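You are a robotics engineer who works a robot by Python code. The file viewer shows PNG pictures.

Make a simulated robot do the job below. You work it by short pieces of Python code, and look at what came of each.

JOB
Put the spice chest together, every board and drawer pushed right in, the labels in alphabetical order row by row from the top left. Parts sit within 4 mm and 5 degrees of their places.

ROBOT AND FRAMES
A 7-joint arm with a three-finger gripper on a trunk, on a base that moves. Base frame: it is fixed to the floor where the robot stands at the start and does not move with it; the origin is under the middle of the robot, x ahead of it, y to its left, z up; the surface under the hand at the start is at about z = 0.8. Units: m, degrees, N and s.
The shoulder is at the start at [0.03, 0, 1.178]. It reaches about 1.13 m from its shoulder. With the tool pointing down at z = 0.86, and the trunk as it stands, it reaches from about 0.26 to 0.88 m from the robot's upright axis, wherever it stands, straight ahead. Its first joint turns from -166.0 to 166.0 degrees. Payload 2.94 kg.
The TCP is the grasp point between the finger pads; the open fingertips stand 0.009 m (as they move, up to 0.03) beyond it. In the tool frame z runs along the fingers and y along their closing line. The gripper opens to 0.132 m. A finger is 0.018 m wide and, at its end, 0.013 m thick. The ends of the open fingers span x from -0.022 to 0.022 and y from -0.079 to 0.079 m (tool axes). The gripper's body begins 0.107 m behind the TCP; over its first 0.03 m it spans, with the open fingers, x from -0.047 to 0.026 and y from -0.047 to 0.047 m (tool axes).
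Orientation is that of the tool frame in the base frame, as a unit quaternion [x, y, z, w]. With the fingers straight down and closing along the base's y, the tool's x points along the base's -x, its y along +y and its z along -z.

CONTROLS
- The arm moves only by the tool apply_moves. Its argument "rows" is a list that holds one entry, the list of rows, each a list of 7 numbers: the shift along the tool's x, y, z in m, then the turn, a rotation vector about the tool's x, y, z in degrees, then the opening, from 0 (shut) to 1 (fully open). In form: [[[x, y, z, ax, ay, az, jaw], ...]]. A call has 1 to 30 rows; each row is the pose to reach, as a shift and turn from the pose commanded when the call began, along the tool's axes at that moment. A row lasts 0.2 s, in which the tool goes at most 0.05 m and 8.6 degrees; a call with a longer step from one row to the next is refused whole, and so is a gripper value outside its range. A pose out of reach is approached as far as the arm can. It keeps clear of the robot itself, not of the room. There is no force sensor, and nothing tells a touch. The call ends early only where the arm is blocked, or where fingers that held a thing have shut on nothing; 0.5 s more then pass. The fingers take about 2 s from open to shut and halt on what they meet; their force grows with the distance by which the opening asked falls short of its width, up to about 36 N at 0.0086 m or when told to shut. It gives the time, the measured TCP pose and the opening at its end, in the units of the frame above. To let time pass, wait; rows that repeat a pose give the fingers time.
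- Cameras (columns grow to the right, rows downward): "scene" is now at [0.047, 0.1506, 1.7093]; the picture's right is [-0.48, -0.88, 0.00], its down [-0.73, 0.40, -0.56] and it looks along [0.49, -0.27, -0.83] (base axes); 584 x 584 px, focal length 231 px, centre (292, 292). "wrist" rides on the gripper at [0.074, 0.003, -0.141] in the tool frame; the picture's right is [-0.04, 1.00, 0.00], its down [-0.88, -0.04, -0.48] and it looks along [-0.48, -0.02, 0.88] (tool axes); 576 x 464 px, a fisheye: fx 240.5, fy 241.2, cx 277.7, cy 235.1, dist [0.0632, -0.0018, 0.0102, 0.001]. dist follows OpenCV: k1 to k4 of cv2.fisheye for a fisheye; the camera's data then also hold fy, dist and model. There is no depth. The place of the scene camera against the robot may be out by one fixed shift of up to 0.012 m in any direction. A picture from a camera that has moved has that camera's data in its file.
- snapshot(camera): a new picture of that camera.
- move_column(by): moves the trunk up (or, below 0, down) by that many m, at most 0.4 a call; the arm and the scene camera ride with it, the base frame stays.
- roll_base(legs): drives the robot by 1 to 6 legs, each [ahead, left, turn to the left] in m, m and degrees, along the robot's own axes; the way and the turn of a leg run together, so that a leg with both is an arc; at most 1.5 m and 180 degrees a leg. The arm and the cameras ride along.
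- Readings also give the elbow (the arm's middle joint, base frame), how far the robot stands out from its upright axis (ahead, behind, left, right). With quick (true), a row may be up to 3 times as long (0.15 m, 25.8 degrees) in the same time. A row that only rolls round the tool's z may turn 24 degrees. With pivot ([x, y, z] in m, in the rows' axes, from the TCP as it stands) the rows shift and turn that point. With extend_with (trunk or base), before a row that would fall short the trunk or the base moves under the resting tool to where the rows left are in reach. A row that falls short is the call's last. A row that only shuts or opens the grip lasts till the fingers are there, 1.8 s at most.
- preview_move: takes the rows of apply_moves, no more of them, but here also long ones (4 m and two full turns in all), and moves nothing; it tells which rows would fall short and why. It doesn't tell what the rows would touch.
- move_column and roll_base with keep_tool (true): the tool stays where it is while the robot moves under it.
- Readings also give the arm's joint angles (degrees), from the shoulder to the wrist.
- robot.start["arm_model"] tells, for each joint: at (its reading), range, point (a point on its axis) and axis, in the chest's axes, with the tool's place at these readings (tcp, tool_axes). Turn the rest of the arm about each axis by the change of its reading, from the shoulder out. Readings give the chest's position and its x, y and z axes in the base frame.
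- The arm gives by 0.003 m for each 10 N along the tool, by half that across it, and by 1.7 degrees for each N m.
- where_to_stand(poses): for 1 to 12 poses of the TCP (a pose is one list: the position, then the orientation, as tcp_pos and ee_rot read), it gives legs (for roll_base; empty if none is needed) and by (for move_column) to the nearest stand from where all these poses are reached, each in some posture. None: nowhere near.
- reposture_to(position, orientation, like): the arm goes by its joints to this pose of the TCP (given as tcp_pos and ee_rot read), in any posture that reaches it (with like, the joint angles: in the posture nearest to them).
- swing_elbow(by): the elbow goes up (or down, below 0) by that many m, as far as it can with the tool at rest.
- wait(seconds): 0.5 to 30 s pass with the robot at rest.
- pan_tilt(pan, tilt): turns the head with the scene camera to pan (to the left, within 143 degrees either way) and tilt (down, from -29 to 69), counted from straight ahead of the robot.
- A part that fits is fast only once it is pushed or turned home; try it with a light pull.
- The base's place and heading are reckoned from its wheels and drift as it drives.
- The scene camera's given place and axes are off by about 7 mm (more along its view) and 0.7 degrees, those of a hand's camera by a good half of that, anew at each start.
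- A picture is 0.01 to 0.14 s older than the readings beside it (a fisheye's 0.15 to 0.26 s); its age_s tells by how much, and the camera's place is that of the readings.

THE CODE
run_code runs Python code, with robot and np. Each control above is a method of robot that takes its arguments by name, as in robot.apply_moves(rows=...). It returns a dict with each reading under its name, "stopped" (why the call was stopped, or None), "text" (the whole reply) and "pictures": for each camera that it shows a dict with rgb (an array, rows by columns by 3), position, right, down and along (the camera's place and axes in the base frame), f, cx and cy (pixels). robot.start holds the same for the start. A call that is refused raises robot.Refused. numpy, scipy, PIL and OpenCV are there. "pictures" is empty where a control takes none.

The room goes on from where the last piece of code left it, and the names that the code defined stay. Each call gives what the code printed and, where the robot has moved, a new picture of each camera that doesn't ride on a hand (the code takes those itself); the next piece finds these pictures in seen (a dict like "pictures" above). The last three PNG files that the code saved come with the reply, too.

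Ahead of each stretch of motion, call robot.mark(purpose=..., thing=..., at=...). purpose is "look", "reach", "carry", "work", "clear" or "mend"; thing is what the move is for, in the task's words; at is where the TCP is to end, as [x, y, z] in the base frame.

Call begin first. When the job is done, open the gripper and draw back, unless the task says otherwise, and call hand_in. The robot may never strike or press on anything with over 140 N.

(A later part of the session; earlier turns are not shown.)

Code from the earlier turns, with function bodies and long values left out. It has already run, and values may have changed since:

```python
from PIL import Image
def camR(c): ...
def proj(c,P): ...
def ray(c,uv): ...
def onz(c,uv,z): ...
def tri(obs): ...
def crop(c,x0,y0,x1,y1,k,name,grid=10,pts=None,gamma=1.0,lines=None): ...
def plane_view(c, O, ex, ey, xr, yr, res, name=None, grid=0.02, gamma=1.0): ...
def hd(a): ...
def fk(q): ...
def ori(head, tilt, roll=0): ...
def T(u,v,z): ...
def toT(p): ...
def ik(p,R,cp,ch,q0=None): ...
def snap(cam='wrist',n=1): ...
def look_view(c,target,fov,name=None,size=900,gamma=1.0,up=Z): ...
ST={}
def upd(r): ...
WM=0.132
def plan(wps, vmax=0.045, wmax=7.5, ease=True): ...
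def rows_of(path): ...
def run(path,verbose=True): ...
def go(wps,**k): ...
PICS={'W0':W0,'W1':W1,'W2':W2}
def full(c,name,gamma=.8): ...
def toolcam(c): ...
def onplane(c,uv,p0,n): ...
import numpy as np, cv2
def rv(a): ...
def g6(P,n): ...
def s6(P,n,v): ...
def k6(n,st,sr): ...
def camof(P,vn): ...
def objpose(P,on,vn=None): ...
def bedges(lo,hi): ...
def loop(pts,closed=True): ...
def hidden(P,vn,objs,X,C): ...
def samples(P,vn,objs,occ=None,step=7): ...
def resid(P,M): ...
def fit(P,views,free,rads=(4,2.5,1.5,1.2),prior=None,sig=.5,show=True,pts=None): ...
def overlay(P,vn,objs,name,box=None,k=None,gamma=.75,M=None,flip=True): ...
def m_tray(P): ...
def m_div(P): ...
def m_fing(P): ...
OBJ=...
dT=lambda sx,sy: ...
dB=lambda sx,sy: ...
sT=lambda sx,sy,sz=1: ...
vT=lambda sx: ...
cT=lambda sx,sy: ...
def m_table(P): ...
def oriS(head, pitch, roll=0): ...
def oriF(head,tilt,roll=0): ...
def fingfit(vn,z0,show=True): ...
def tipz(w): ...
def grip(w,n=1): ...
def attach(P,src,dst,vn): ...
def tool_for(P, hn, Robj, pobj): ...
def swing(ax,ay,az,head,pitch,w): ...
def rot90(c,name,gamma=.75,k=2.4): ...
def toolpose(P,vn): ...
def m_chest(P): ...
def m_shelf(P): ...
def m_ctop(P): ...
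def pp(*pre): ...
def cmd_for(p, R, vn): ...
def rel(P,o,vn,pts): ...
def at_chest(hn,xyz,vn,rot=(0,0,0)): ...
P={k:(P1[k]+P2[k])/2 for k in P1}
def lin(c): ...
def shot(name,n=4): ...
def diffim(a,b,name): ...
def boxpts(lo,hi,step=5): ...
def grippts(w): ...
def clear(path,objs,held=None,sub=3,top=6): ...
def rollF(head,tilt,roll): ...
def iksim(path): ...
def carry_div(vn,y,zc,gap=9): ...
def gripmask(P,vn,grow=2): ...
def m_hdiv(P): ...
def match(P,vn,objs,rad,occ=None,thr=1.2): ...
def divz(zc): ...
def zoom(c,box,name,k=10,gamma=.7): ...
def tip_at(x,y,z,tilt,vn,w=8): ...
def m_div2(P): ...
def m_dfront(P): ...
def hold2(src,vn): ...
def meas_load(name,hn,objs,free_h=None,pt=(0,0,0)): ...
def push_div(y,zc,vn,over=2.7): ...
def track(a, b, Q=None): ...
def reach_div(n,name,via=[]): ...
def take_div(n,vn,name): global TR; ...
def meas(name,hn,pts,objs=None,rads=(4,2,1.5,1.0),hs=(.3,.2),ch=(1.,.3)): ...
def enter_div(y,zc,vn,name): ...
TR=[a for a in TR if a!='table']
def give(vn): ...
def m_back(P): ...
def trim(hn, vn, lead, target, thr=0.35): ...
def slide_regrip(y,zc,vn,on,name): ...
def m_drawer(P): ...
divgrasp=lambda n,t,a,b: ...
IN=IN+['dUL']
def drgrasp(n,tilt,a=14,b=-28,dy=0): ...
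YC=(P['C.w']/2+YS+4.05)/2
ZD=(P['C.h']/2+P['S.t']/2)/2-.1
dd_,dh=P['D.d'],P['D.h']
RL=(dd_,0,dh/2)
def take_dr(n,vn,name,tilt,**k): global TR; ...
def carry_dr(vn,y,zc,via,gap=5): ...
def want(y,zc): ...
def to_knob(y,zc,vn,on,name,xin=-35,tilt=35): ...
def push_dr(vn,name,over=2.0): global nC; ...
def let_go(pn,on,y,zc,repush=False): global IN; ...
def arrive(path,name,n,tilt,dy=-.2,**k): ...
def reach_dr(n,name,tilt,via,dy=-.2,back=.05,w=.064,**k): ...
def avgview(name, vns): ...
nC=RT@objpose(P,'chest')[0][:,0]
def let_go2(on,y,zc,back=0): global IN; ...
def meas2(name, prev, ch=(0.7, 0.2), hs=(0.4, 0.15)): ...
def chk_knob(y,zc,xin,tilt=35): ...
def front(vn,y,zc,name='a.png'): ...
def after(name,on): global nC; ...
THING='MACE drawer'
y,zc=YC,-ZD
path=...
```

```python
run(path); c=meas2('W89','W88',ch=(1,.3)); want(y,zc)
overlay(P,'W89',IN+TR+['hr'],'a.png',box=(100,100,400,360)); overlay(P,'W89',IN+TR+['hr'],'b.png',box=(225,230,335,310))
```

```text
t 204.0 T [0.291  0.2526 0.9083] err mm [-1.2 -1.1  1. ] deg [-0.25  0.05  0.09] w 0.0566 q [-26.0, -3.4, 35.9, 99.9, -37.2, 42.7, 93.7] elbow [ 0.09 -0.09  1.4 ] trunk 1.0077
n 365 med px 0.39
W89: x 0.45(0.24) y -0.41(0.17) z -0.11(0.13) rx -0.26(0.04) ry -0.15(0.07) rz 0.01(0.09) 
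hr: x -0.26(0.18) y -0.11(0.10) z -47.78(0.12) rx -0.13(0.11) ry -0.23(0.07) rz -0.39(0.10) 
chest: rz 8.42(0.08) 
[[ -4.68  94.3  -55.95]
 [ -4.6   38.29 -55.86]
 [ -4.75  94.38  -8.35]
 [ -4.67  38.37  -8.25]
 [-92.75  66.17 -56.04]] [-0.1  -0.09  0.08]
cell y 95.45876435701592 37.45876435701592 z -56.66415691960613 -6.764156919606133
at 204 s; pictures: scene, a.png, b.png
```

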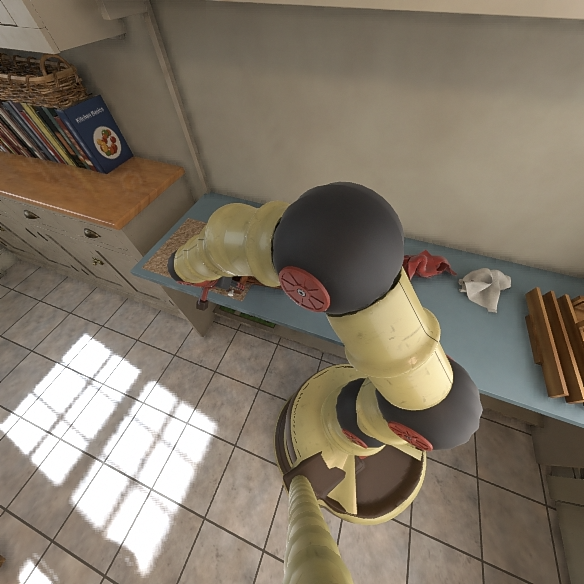

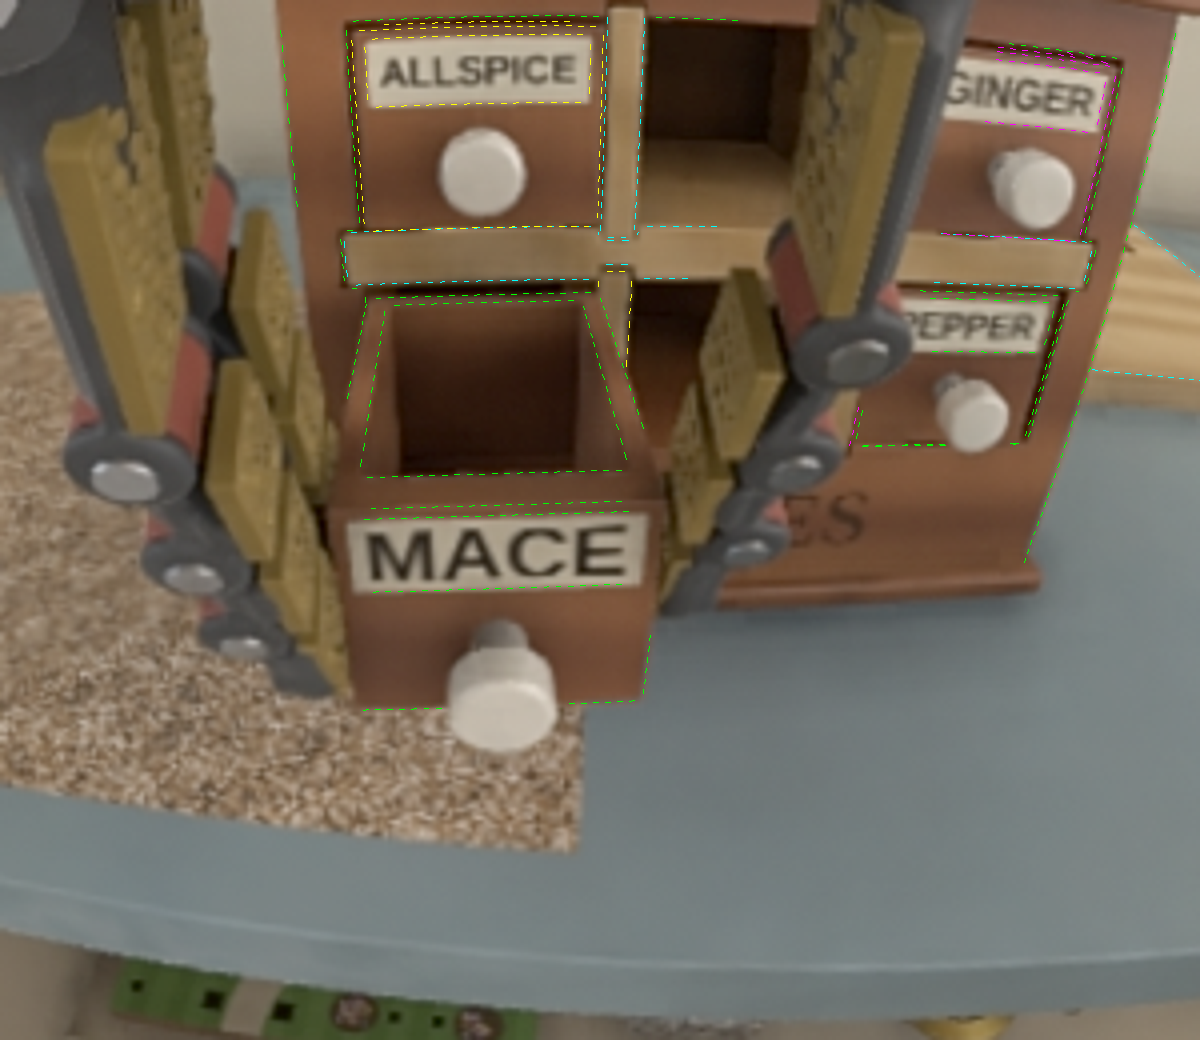

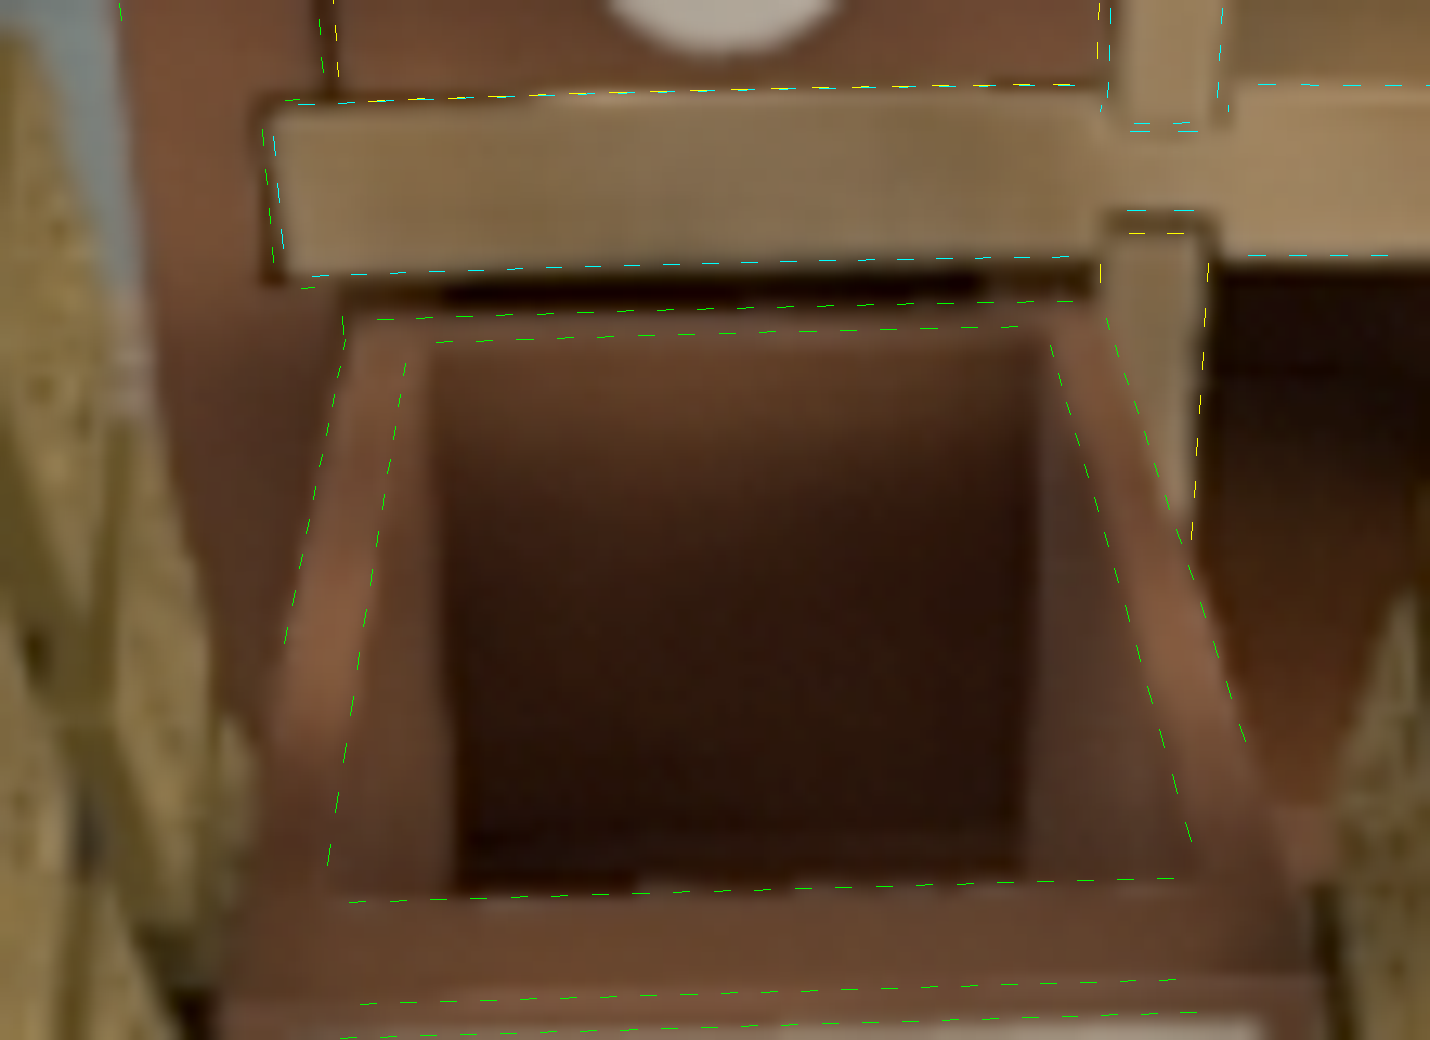

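```python
robot.mark(purpose='work',thing=THING,at=list(at_chest('hr',(-35,y,zc-dh/2),None)[0]))
run([trim('hr','W89',RL,(x,y,zc))+(ST['jaw'],) for x in (-1.8,1.2,5)])
c=meas2('W90','W89',ch=(.3,.1),hs=(.1,.05)); want(y,zc)
overlay(P,'W90',IN+TR+['hr'],'a.png',box=(215,220,345,320)); chk_knob(y,zc,-36)
Q=dict(P); fit(Q,{'W89':IN+TR+['hr'],'W90':IN+TR+['hr']},{**{o+'.x':2 for o in IN[1:]},'iP.y':1,'iG.y':1,'iA.y':1},rads=(1.5,1.1))
```

```text
t 205.1 T [0.3018 0.2545 0.9093] err mm [ 0.  -0.9  1.6] deg [-0.22  0.06 -0.02] w 0.0566 q [-25.0, -2.8, 35.7, 99.2, -37.1, 42.5, 92.6] elbow [ 0.09 -0.09  1.39] trunk 1.0077
n 368 med px 0.38
W90: x 0.59(0.23) y -0.00(0.15) z 0.22(0.11) rx -0.25(0.03) ry -0.11(0.07) rz 0.05(0.08) 
hr: x -0.28(0.08) y -0.19(0.06) z -47.83(0.06) rx -0.10(0.05) ry -0.23(0.04) rz -0.41(0.04) 
chest: rz 8.42(0.08) 
[[  5.37  95.05 -55.36]
 [  5.43  39.03 -55.3 ]
 [  5.32  95.1   -7.75]
 [  5.39  39.08  -7.69]
 [-82.71  66.94 -55.42]] [-0.06 -0.06  0.07]
cell y 95.45876435701592 37.45876435701592 z -56.66415691960613 -6.764156919606133
clear: far-chest 2.5@1, far-ishelf 11.6@0, far-iA 14.4@0, thumb-dLL 15.1@1
clear: far-chest 14.4@0, far-ishelf 23.9@0, thumb-dLL 26.8@0, far-iA 30.5@0
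clear: far-chest 2.7@1, thumb-dLL 13.1@1, far-iA 14.4@0, far-ishelf 16.8@0, thumb-chest 19.8@1
n 605 med px 0.32
ishelf: x 1.51(0.14) 
dLR: x 3.28(0.36) 
dLL: x 1.65(0.63) 
dUR: x 1.30(2.00) 
dUL: x 1.64(0.35) 
iG: x 0.73(0.33) 
iA: x 0.88(0.23) 
iP: x -0.14(0.24) y -67.35(0.23) 
iG: y -66.29(0.29) 
iA: y 66.36(0.07)
at 205 s; pictures: scene, a.png
```

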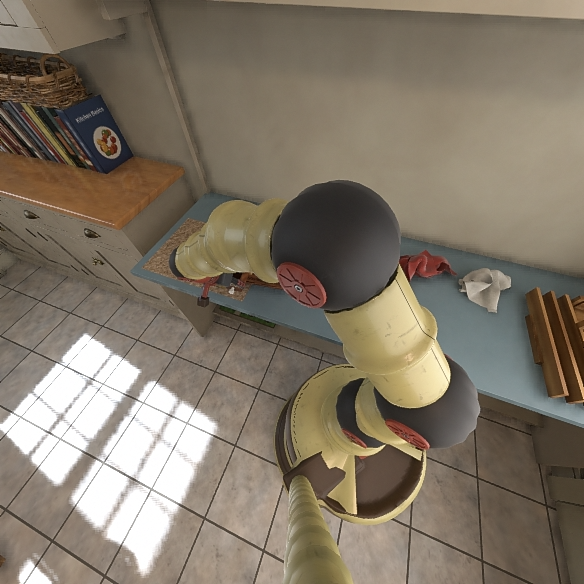

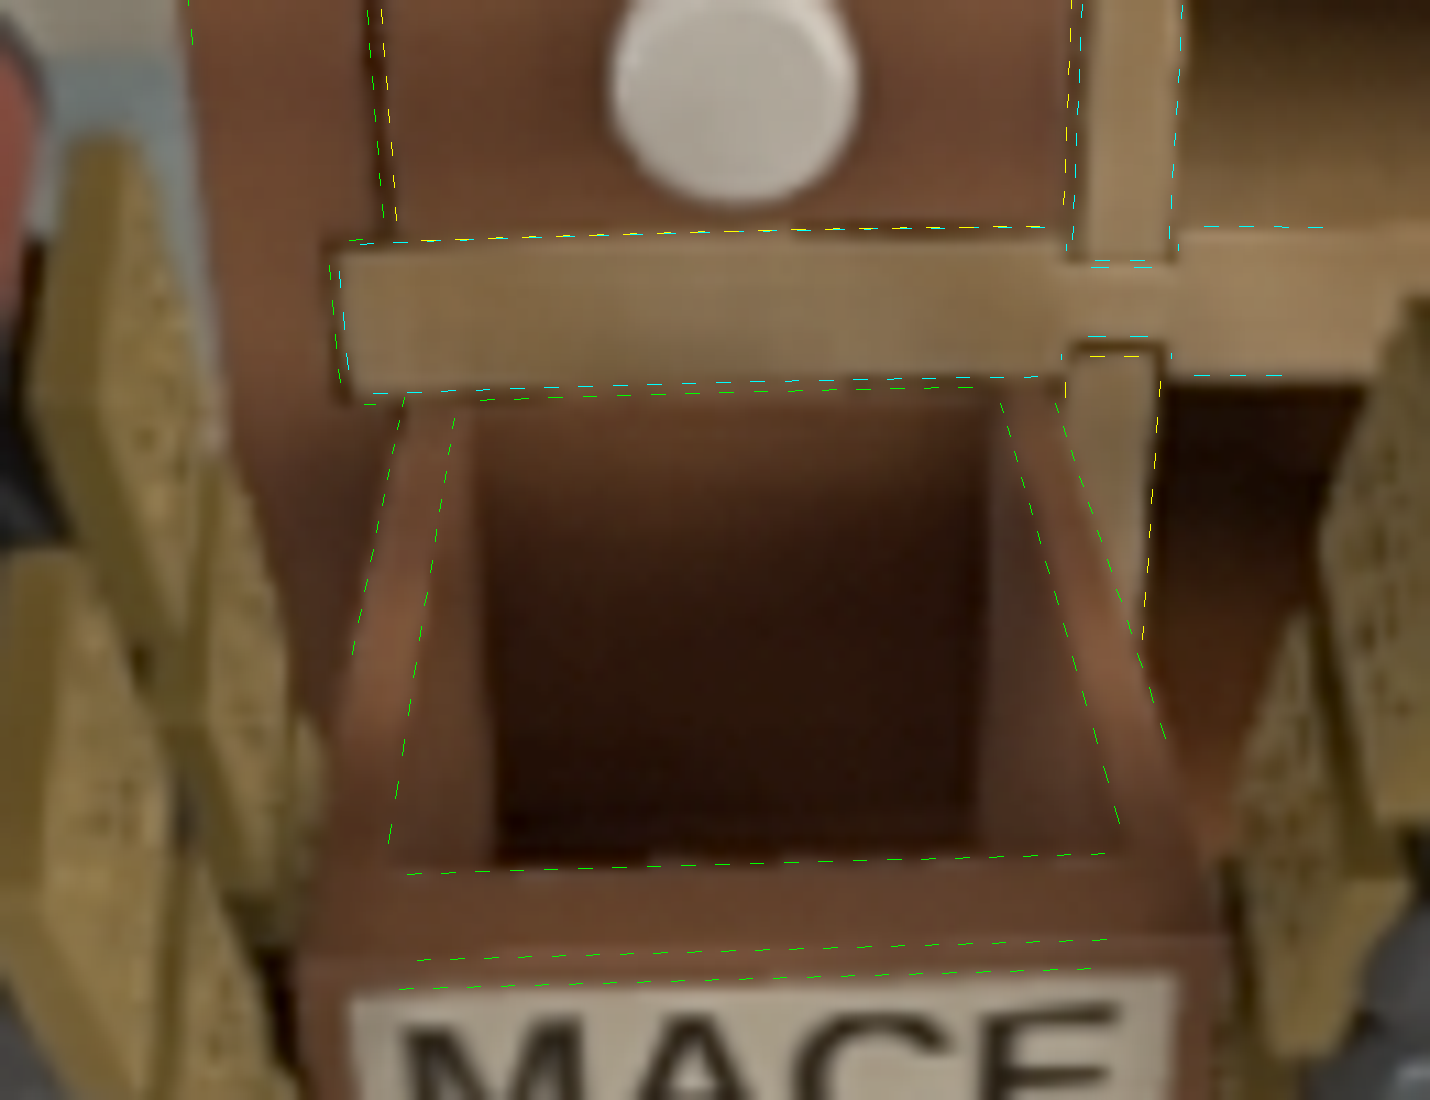

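```python
def face(vn,yr,zr,name,res=.1,Q=None):
    Q=Q or P; cam=camof(Q,vn);Rc,pc=objpose(Q,'chest')
    return plane_view(cam,pc,-Rc[:,1],-Rc[:,2],yr,zr,res,name,10,.7)
face('W90',(20,120),(-65,65),'a.png',.12)
face('W86',(20,120),(-65,65),'b.png',.12)
```

```text
at 205 s; pictures: a.png, b.png
```

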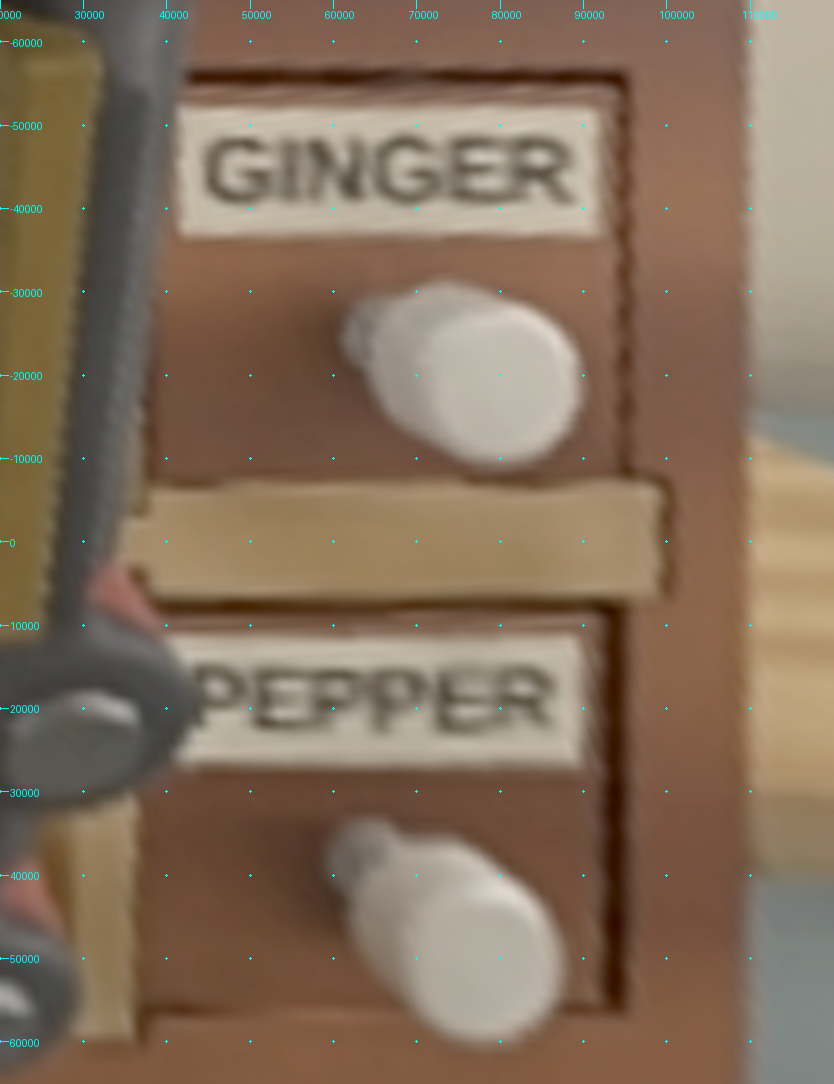

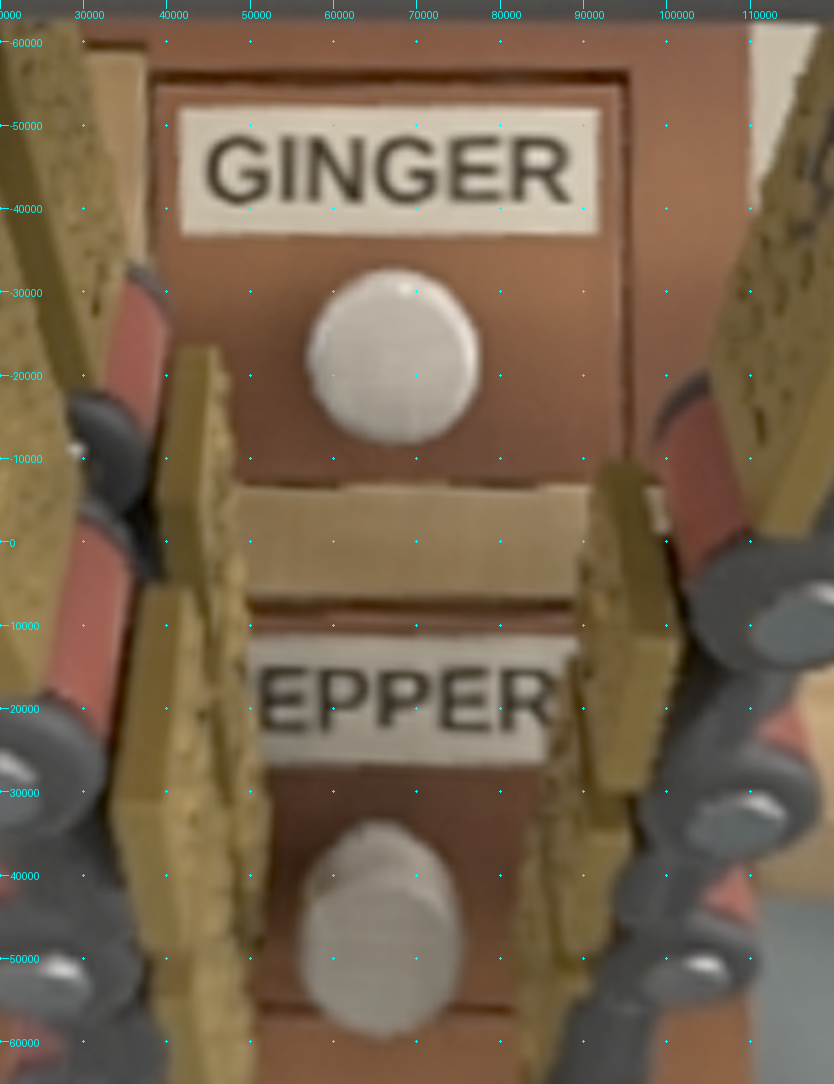

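```python
P['iP.y']=-65.1; P['iP.x']=.7
c=to_knob(y,zc,'W90','iM','W91',xin=-37,tilt=35)
overlay(P,'W91',IN+TR+['iM'],'a.png',box=(120,120,400,340))
```

```text
clear: far-chest 4.0@4, far-ishelf 13.1@4, far-iA 15.1@3, thumb-dLL 16.6@4
t 209.2 T [0.3092 0.2563 0.8941] err mm [-1.   0.4  0.8] deg [ 0.05  0.26 -0.05] w 0.017 q [-27.8, -4.0, 41.4, 98.5, -51.7, 42.6, 108.2] elbow [ 0.09 -0.08  1.39] trunk 1.0077
n 226 med px 0.34
W91: x -0.06(0.61) y 0.57(0.59) z -0.14(0.12) rx -0.19(0.04) ry -0.05(0.07) rz -0.15(0.12) 
chest: x 393.54(0.53) y 200.55(0.54) rz 8.50(0.13) 
iM: x -38.88(1.45) y 66.46(1.00) z -57.10(0.47) ry -0.36(0.65) rz 0.01(0.70)
at 209 s; pictures: scene, a.png
```

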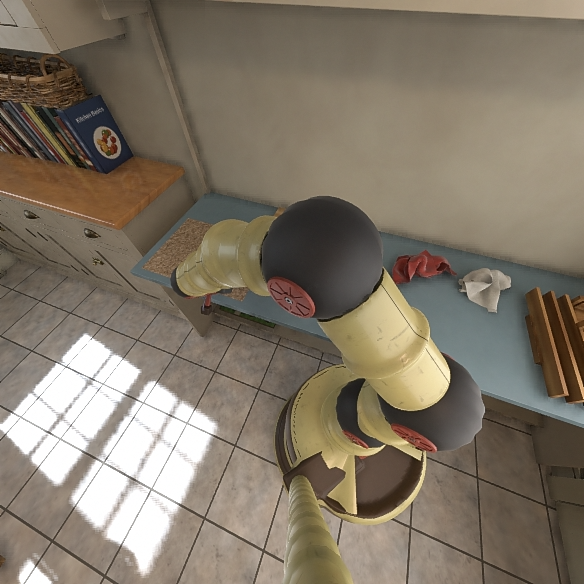

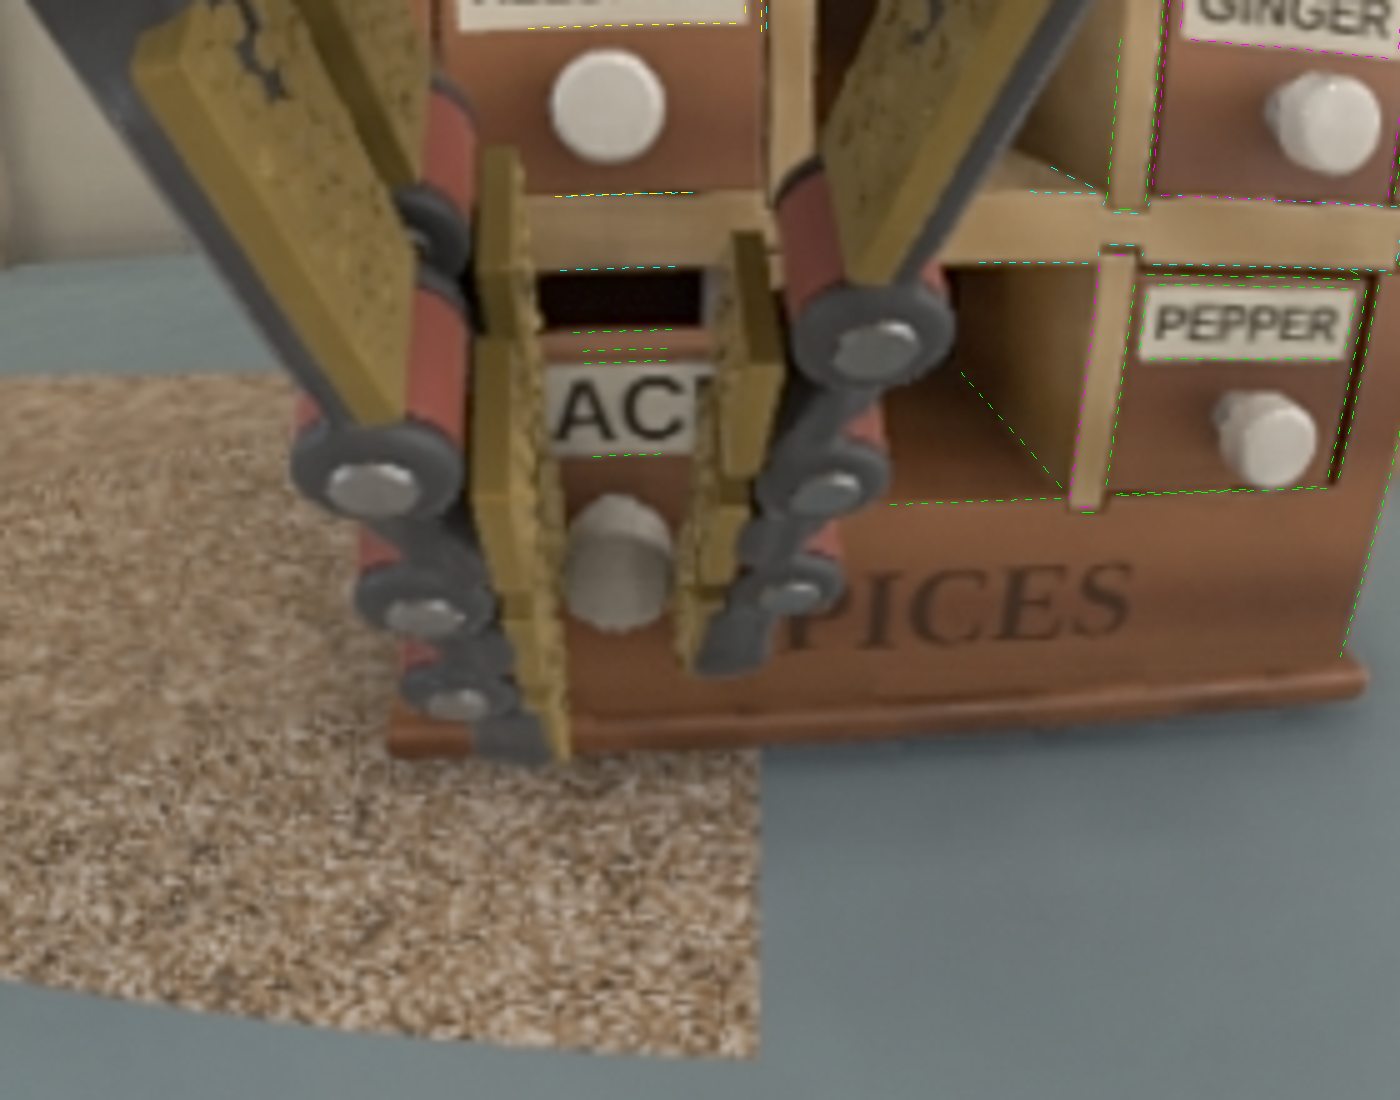

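```python
robot.mark(purpose='work',thing=THING,at=list(ST['cp']+nC*.04))
pn=push_dr('W91','W92',over=2.2)
front('W92',y,zc)
def cmp(vs,name='b.png'):
    ims=[]
    for v in vs:
        c=PICS[v]; a=(255*(c['rgb'][200:285,252:302]/255.)**.6).astype(np.uint8)[::-1,::-1]; ims.append(np.array(Image.fromarray(a).resize((300,510),Image.BICUBIC)))
    Image.fromarray(np.hstack(ims)).save(name)
cmp(['W77','W78','W84','W85','W92'])
```

```text
clear: far-chest 8.4@4, far-iA 12.8@4, far-ishelf 15.6@4, thumb-dLL 15.6@4
t 211.0 T [0.3495 0.2605 0.8952] err mm [-2.6 -1.6  2. ] deg [-0.05  0.08  0.01] w 0.017 q [-23.2, -2.0, 40.7, 96.4, -52.1, 40.4, 104.2] elbow [ 0.1  -0.08  1.38] trunk 1.0078
n 263 med px 0.34
W92: x -0.08(0.94) y 0.15(0.63) z -0.82(0.08) rx -0.21(0.03) ry 0.20(0.07) rz 0.02(0.14) 
chest: x 393.39(0.85) y 200.54(0.60) rz 8.41(0.15) 
hk: x 35.30(0.81) z -34.95(0.33) 
W92 part [[  1.1   64.74 -37.86]] arm give [-2.47 -1.13  0.57]
at 211 s; pictures: scene, a.png, b.png
```

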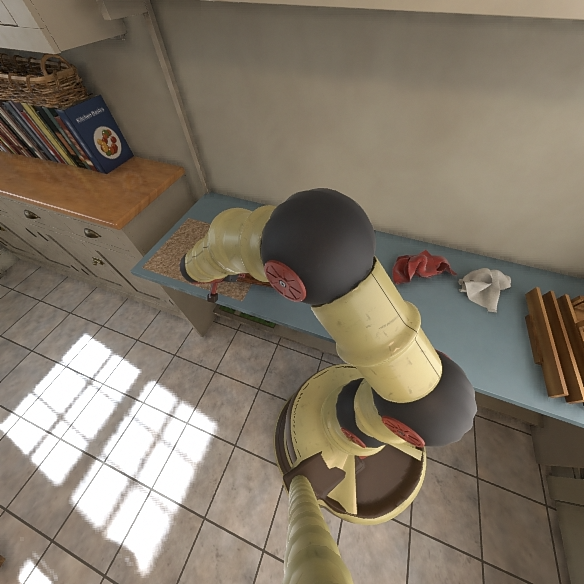

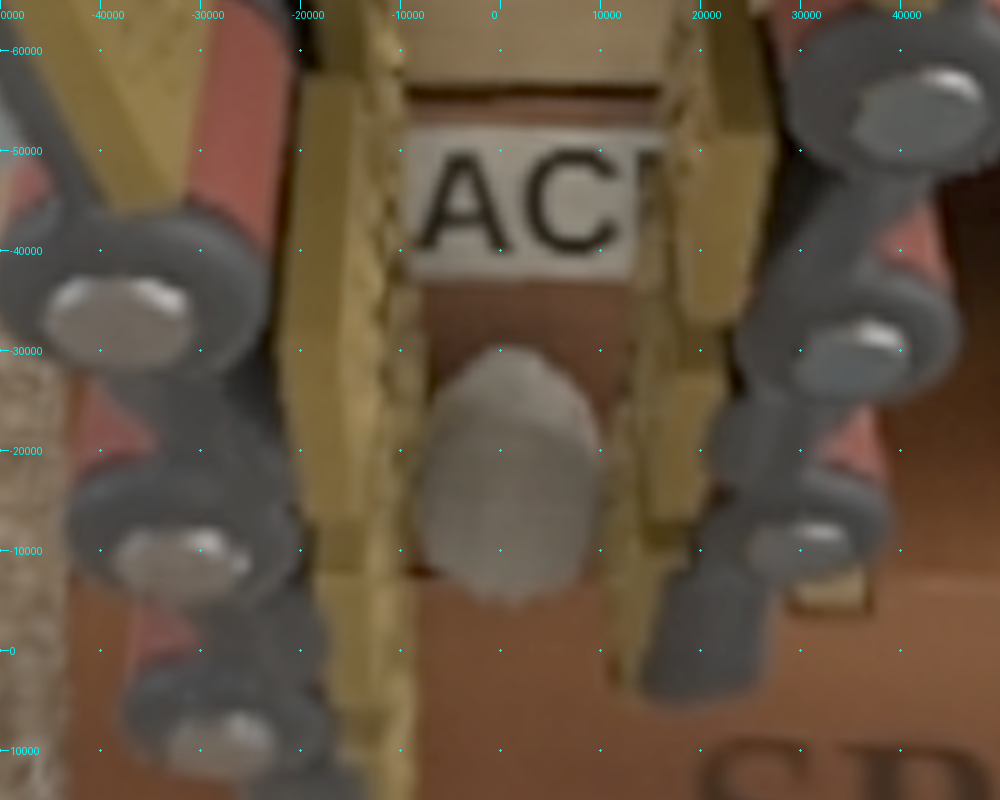

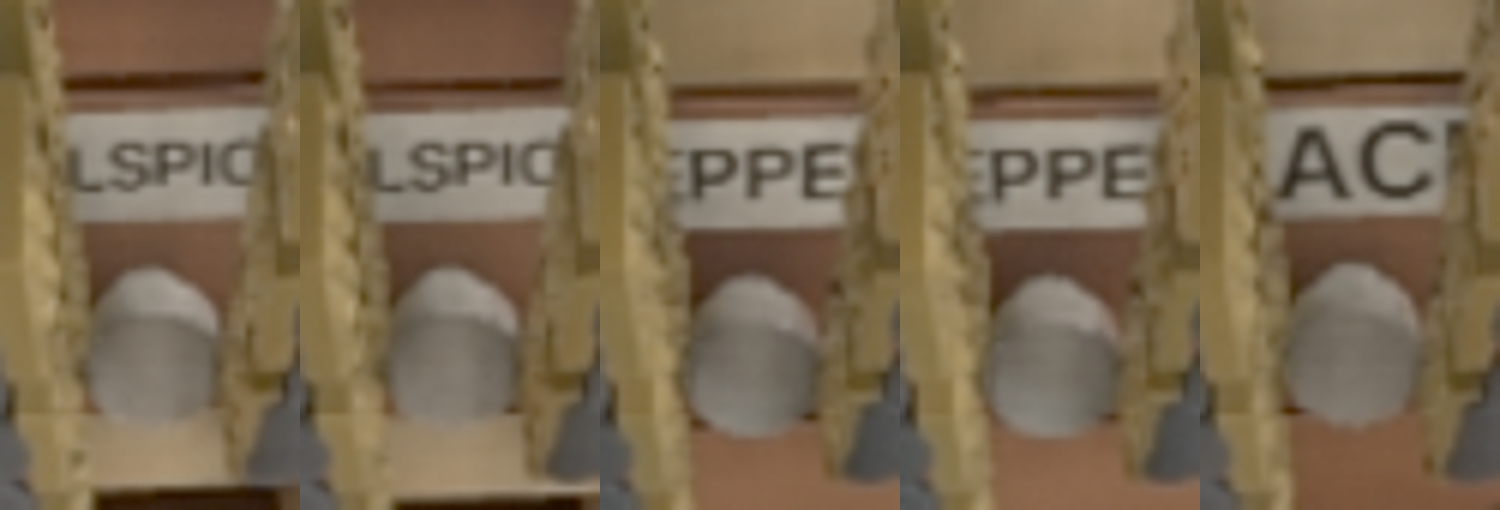

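```python
sv=dict(ST)
for n in ('nutmeg','cloves'):
  for tl,a,b in ((0,8,-28),(0,10,-24),(3,10,-24),(6,10,-24),(-3,10,-24),(0,12,-22),(5,12,-20)):
    pg,Rg=drgrasp(n,tl,a=a,b=b)
    ST['cp'],ST['cR'],ST['jaw']=pg-Rg[:,2]*.05,Rg,.064/WM; print(n,tl,a,b,toT(pg).round(3),end=' '); clear(plan([(pg,Rg,None)],vmax=.02),['chest']+(['cloves'] if n=='nutmeg' else []),top=3)
ST.update(sv)
print(g6(P,'nutmeg'),g6(P,'cloves'),tipz(56),tipz(64),tipz(18))
G=grippts(56); print(G['cam'].min(0),G['cam'].max(0))
```

```text
nutmeg 0 8 -28 [0.597 0.197 0.866] clear: near-cloves 0.8@3, far-cloves 0.8@3, cam-chest 7.9@3
nutmeg 0 10 -24 [0.599 0.198 0.87 ] clear: near-cloves 0.8@3, far-cloves 0.8@3, cam-chest 11.8@3
nutmeg 3 10 -24 [0.598 0.197 0.87 ] clear: near-cloves 0.8@3, far-cloves 0.8@3, cam-chest 2.9@3
nutmeg 6 10 -24 [0.596 0.197 0.87 ] clear: cam-chest -2.5@3, near-cloves 0.8@3, far-cloves 0.8@3
nutmeg -3 10 -24 [0.601 0.198 0.87 ] clear: near-cloves 0.8@3, far-cloves 0.8@3, cam-chest 21.2@3
nutmeg 0 12 -22 [0.601 0.198 0.872] clear: near-cloves 0.9@3, far-cloves 0.9@3, cam-chest 14.6@3
nutmeg 5 12 -20 [0.599 0.197 0.874] clear: near-cloves 1.7@3, far-cloves 2.8@3, cam-chest 3.3@3
cloves 0 8 -28 [0.597 0.276 0.866] clear: cam-chest 17.6@3, thumb-table 37.8@3, near-table 37.8@3
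cloves 0 10 -24 [0.599 0.276 0.87 ] clear: cam-chest 21.3@3, thumb-table 41.8@3, near-table 41.8@3
cloves 3 10 -24 [0.597 0.276 0.87 ] clear: cam-chest 11.7@3, near-table 40.6@3, thumb-table 41.3@3
cloves 6 10 -24 [0.596 0.276 0.87 ] clear: cam-chest 2.6@3, near-table 39.5@3, thumb-table 40.8@3
cloves -3 10 -24 [0.6   0.276 0.87 ] clear: cam-chest 30.8@3, far-table 40.6@3, thumb-table 41.3@3
cloves 0 12 -22 [0.601 0.276 0.872] clear: cam-chest 23.9@3, thumb-table 43.8@3, near-table 43.8@3
cloves 5 12 -20 [0.598 0.276 0.874] clear: cam-chest 8.9@3, near-table 43.8@3, thumb-table 45.0@3
[ 35.4128 346.9791   0.       0.       0.      -0.0955] [ 35.3378 425.7673   0.       0.       0.      -0.0619] 29.981286157270155 29.518997969991034 27.937268507428165
[  56.6611  -15.6997 -180.1545] [ 107.4246   22.381  -130.4712]
at 211 s; pictures: none, as the robot has not moved
```

```python
let_go2('iM',y,zc,back=2); P['iM.y']=65.6
c=after('W93','iM')
THING='NUTMEG drawer'
K=dict(a=8,b=-22)
path=reach_dr('nutmeg','W94',0,via=[(T(.315,.245,1.0),oriF(7,24),.04),(T(.38,.225,1.052),oriF(4,12),.05),(T(.53,.203,1.05),oriF(1,2),.06),(T(.595,.197,.99),oriF(.4,0),.063)],dy=-.5,back=.036,w=.063,**K)
print(np.array([toT(p[0]) for p in path]).round(3)); iksim(path)
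OBJ['cap']=dict(m=lambda P:(bedges((-6,-116,71),(105,116,78)),[]),parent='chest'); s6(P,'cap',np.zeros(6))
try: overlay(P,'W87',['cap','chest'],'a.png',box=(380,150,576,420))
except Exception as e: print(e)
```

```text
t 212.1 T [0.3511 0.2599 0.8939] err mm [ 0.9 -2.   0.7] deg [-0.05  0.08  0.01] w 0.027 q [-23.3, -2.0, 40.8, 96.5, -52.3, 40.5, 104.4] elbow [ 0.1  -0.08  1.38] trunk 1.0069
n 278 med px 0.40
W93: x 0.21(0.68) y -0.39(0.67) z -0.42(0.08) rx -0.30(0.03) ry -0.02(0.06) rz 0.00(0.13) 
chest: x 393.36(0.66) y 201.43(0.65) rz 8.40(0.15) 
iM: x 0.96(0.38) 
clear: near-nutmeg 14.9@12, far-nutmeg 14.9@12, thumb-nutmeg 15.3@12, far-cloves 16.7@12, near-cloves 16.7@12, far-iA 21.0@1
15 every row is in reach
[[0.332 0.259 0.893]
 [0.309 0.256 0.893]
 [0.309 0.255 0.915]
 [0.311 0.251 0.959]
 [0.316 0.245 1.002]
 [0.342 0.235 1.036]
 [0.381 0.225 1.052]
 [0.424 0.217 1.052]
 [0.468 0.211 1.051]
 [0.511 0.205 1.051]
 [0.554 0.201 1.042]
 [0.586 0.198 1.012]
 [0.597 0.197 0.97 ]
 [0.598 0.196 0.926]
 [0.598 0.196 0.909]]
[-25.  -2.  41.  97. -52.  41. 106.] 0.0
[-28.  -4.  42.  98. -52.  43. 108.] 0.0
[-27.  -4.  39.  98. -47.  44. 103.] 0.0
[-25.  -5.  34.  98. -38.  47.  92.] 0.0
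[-22.  -6.  30.  96. -27.  53.  80.] 0.0
[-16.  -4.  26.  92. -18.  58.  68.] 0.0
[ -9.  -1.  24.  87. -11.  63.  59.] 0.0
[-4.  4. 23. 83. -7. 66. 53.] 0.0
[ 1.  9. 21. 78. -4. 69. 48.] 0.0
[ 5. 14. 19. 72. -2. 72. 44.] 0.0
[ 8. 20. 18. 67. -1. 75. 41.] 0.0
[11. 24. 17. 64. -0. 74. 39.] 0.0
[11. 26. 19. 65. -0. 70. 38.] 0.0
[12. 27. 21. 66.  0. 66. 37.] 0.0
[12. 27. 22. 66.  0. 64. 37.] 0.0
at 212 s; pictures: scene, a.png
```

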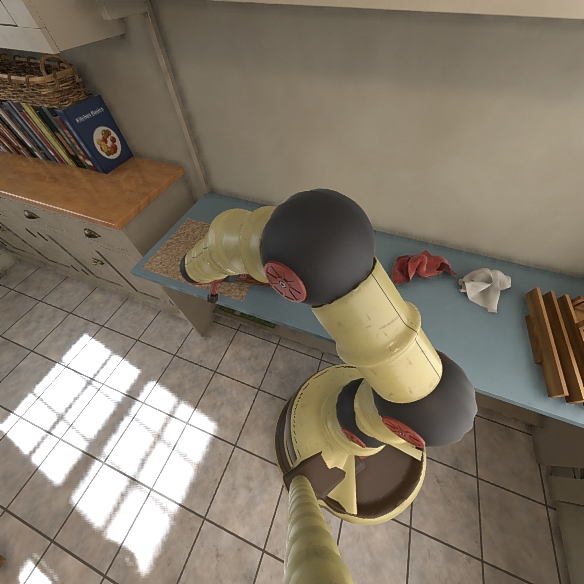

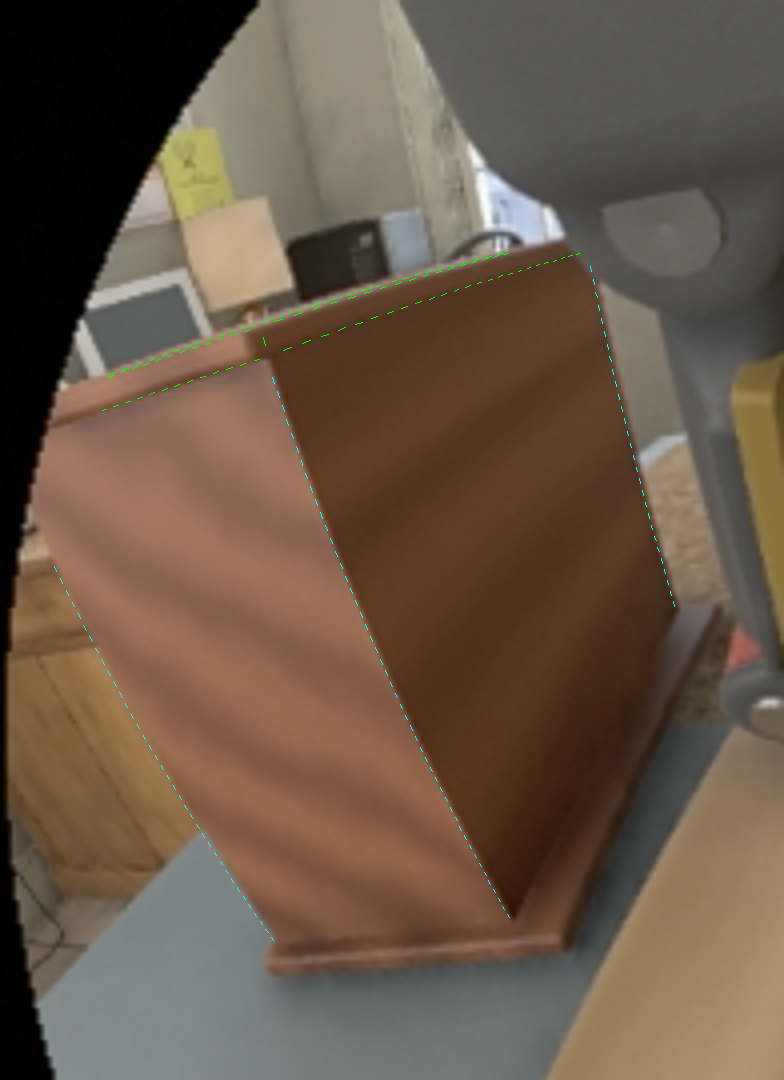

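```python
c=arrive(path,'W94','nutmeg',0,dy=-.5,**K); full(c,'a.png')
```

```text
t 216.3 T [0.5963 0.1924 0.9094] err mm [-2.  -3.6  0.9] deg [-0.03  0.14 -0.05] w 0.0614 q [11.8, 26.4, 21.5, 68.4, 0.4, 63.3, 37.0] elbow [ 0.29 -0.05  1.33] trunk 1.0075
n 194 med px 0.14
W94: x 2.36(0.10) y 0.62(0.27) z -0.21(0.26) rx -0.47(0.05) ry 0.33(0.06) rz -0.09(0.03) 
nutmeg shift [ 0.03 -2.76  0.    0.    0.    0.05]
clear: near-cloves 1.1@1, far-cloves 1.1@1, thumb-nutmeg 2.8@1, near-nutmeg 3.1@0, far-nutmeg 3.1@0, cam-chest 9.8@1
at 216 s; pictures: scene, b.png, a.png
```

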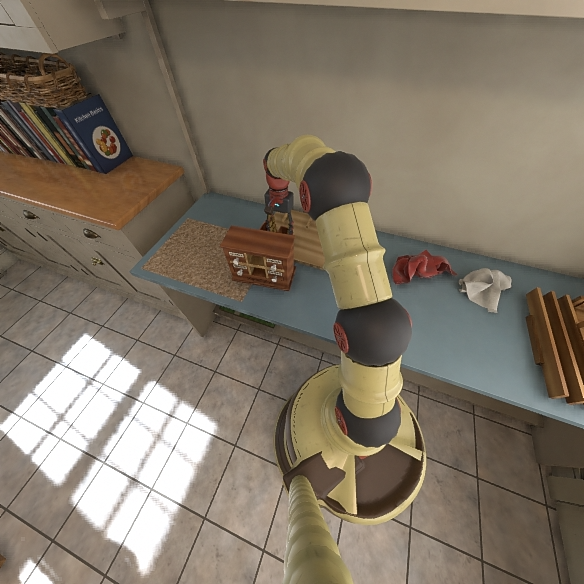

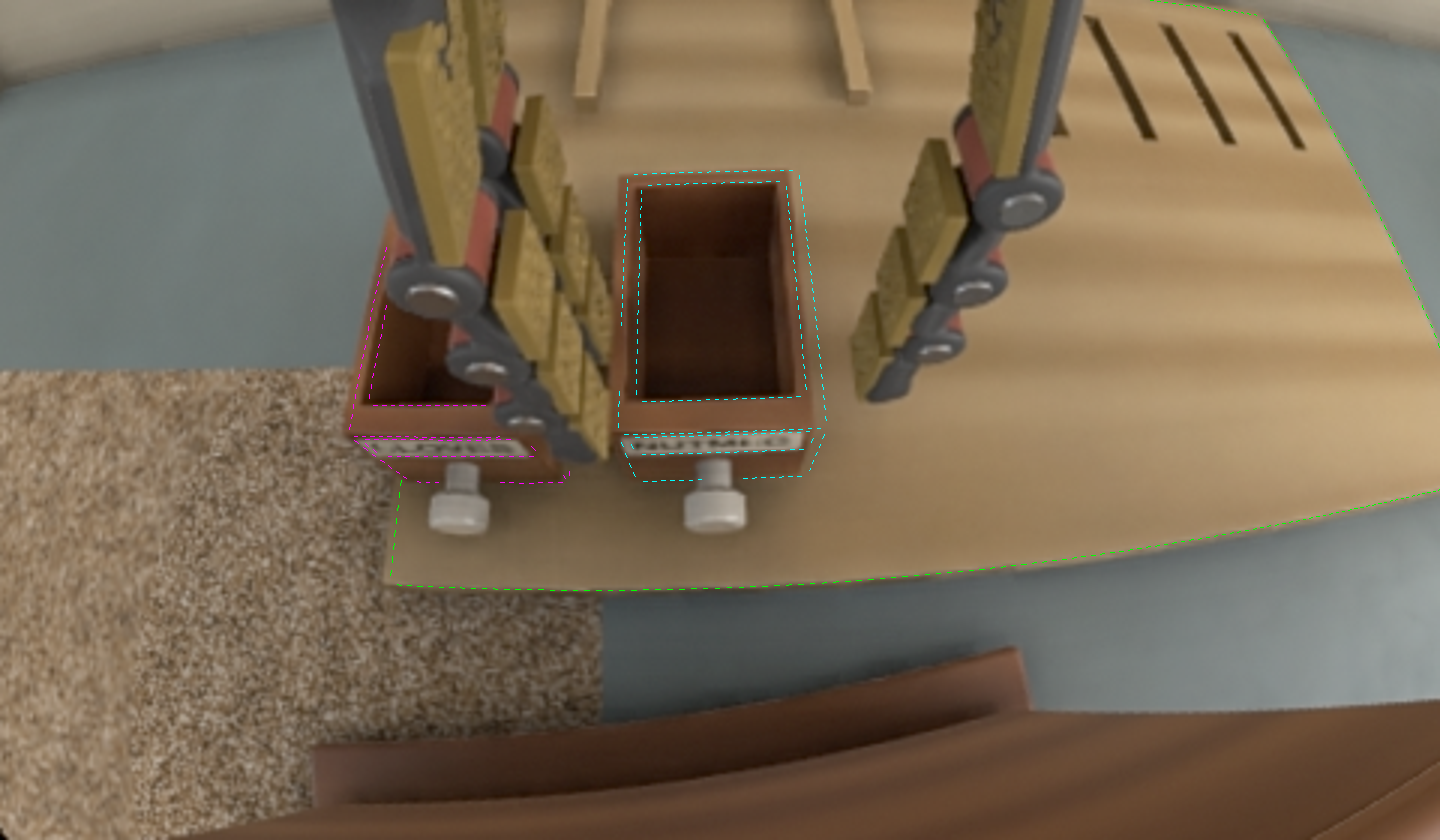

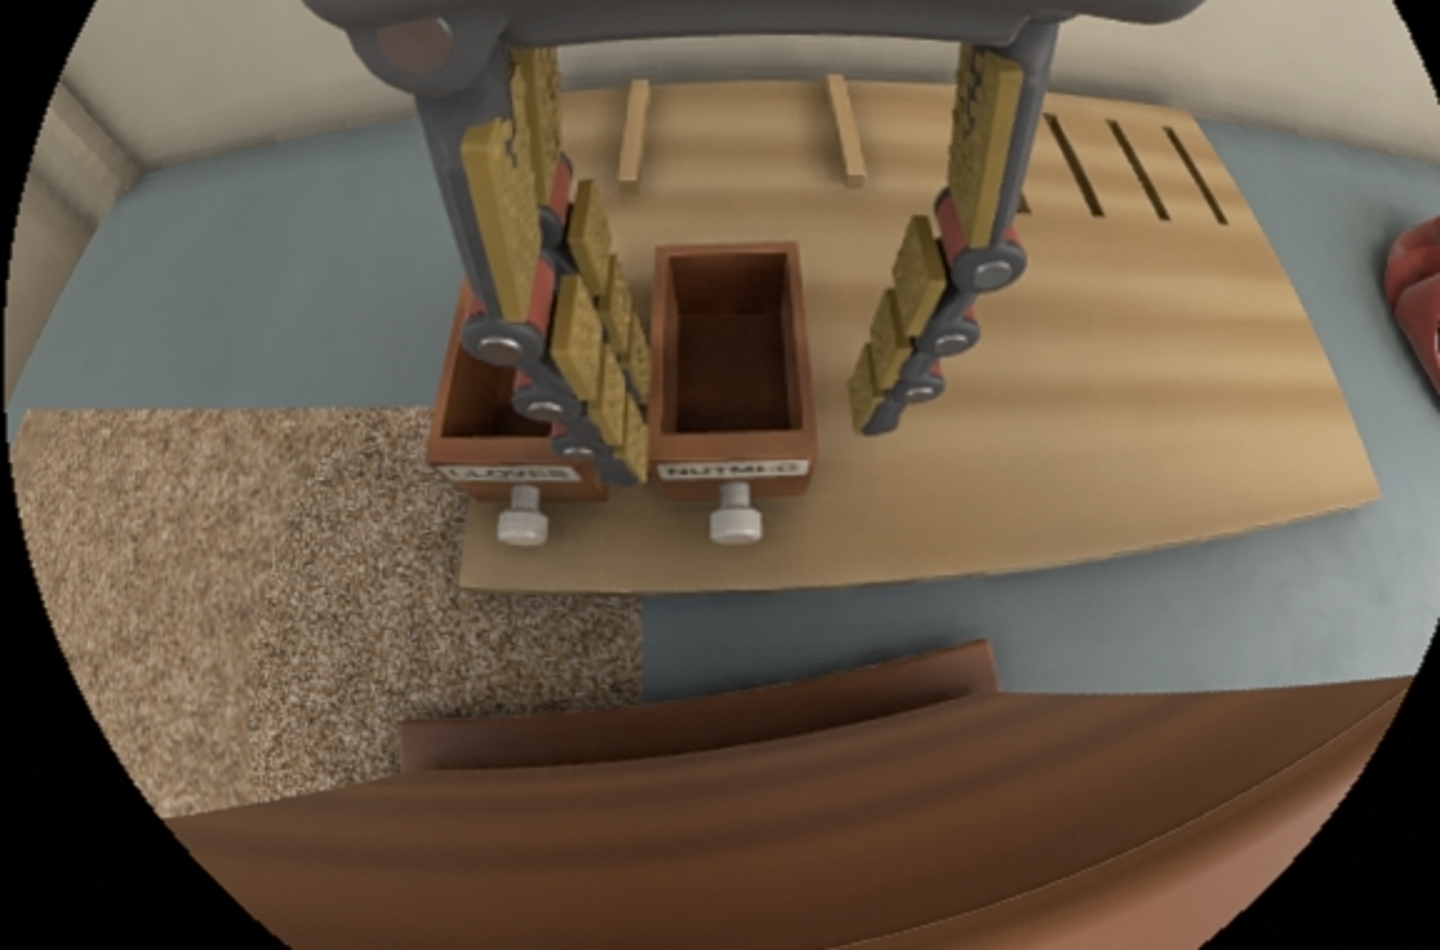

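```python
P['W94.y']-=1.8; P['W94.rx']=-.25; P['W94.y']-=.7
fit(P,{'W94':TR},{**k6('W94',1.,.2),'nutmeg.y':.5,'cloves.y':.5,'nutmeg.rz':.3},rads=(1.5,1.0,1.0))
overlay(P,'W94',TR,'a.png',box=(220,150,420,300))
```

```text
n 229 med px 0.16
W94: x 2.32(0.10) y -2.48(0.32) z -0.27(0.23) rx -0.20(0.06) ry 0.28(0.06) rz -0.05(0.03) 
nutmeg: y 347.20(0.30) 
cloves: y 425.63(0.27) 
nutmeg: rz -0.09(0.15)
at 216 s; pictures: a.png
```

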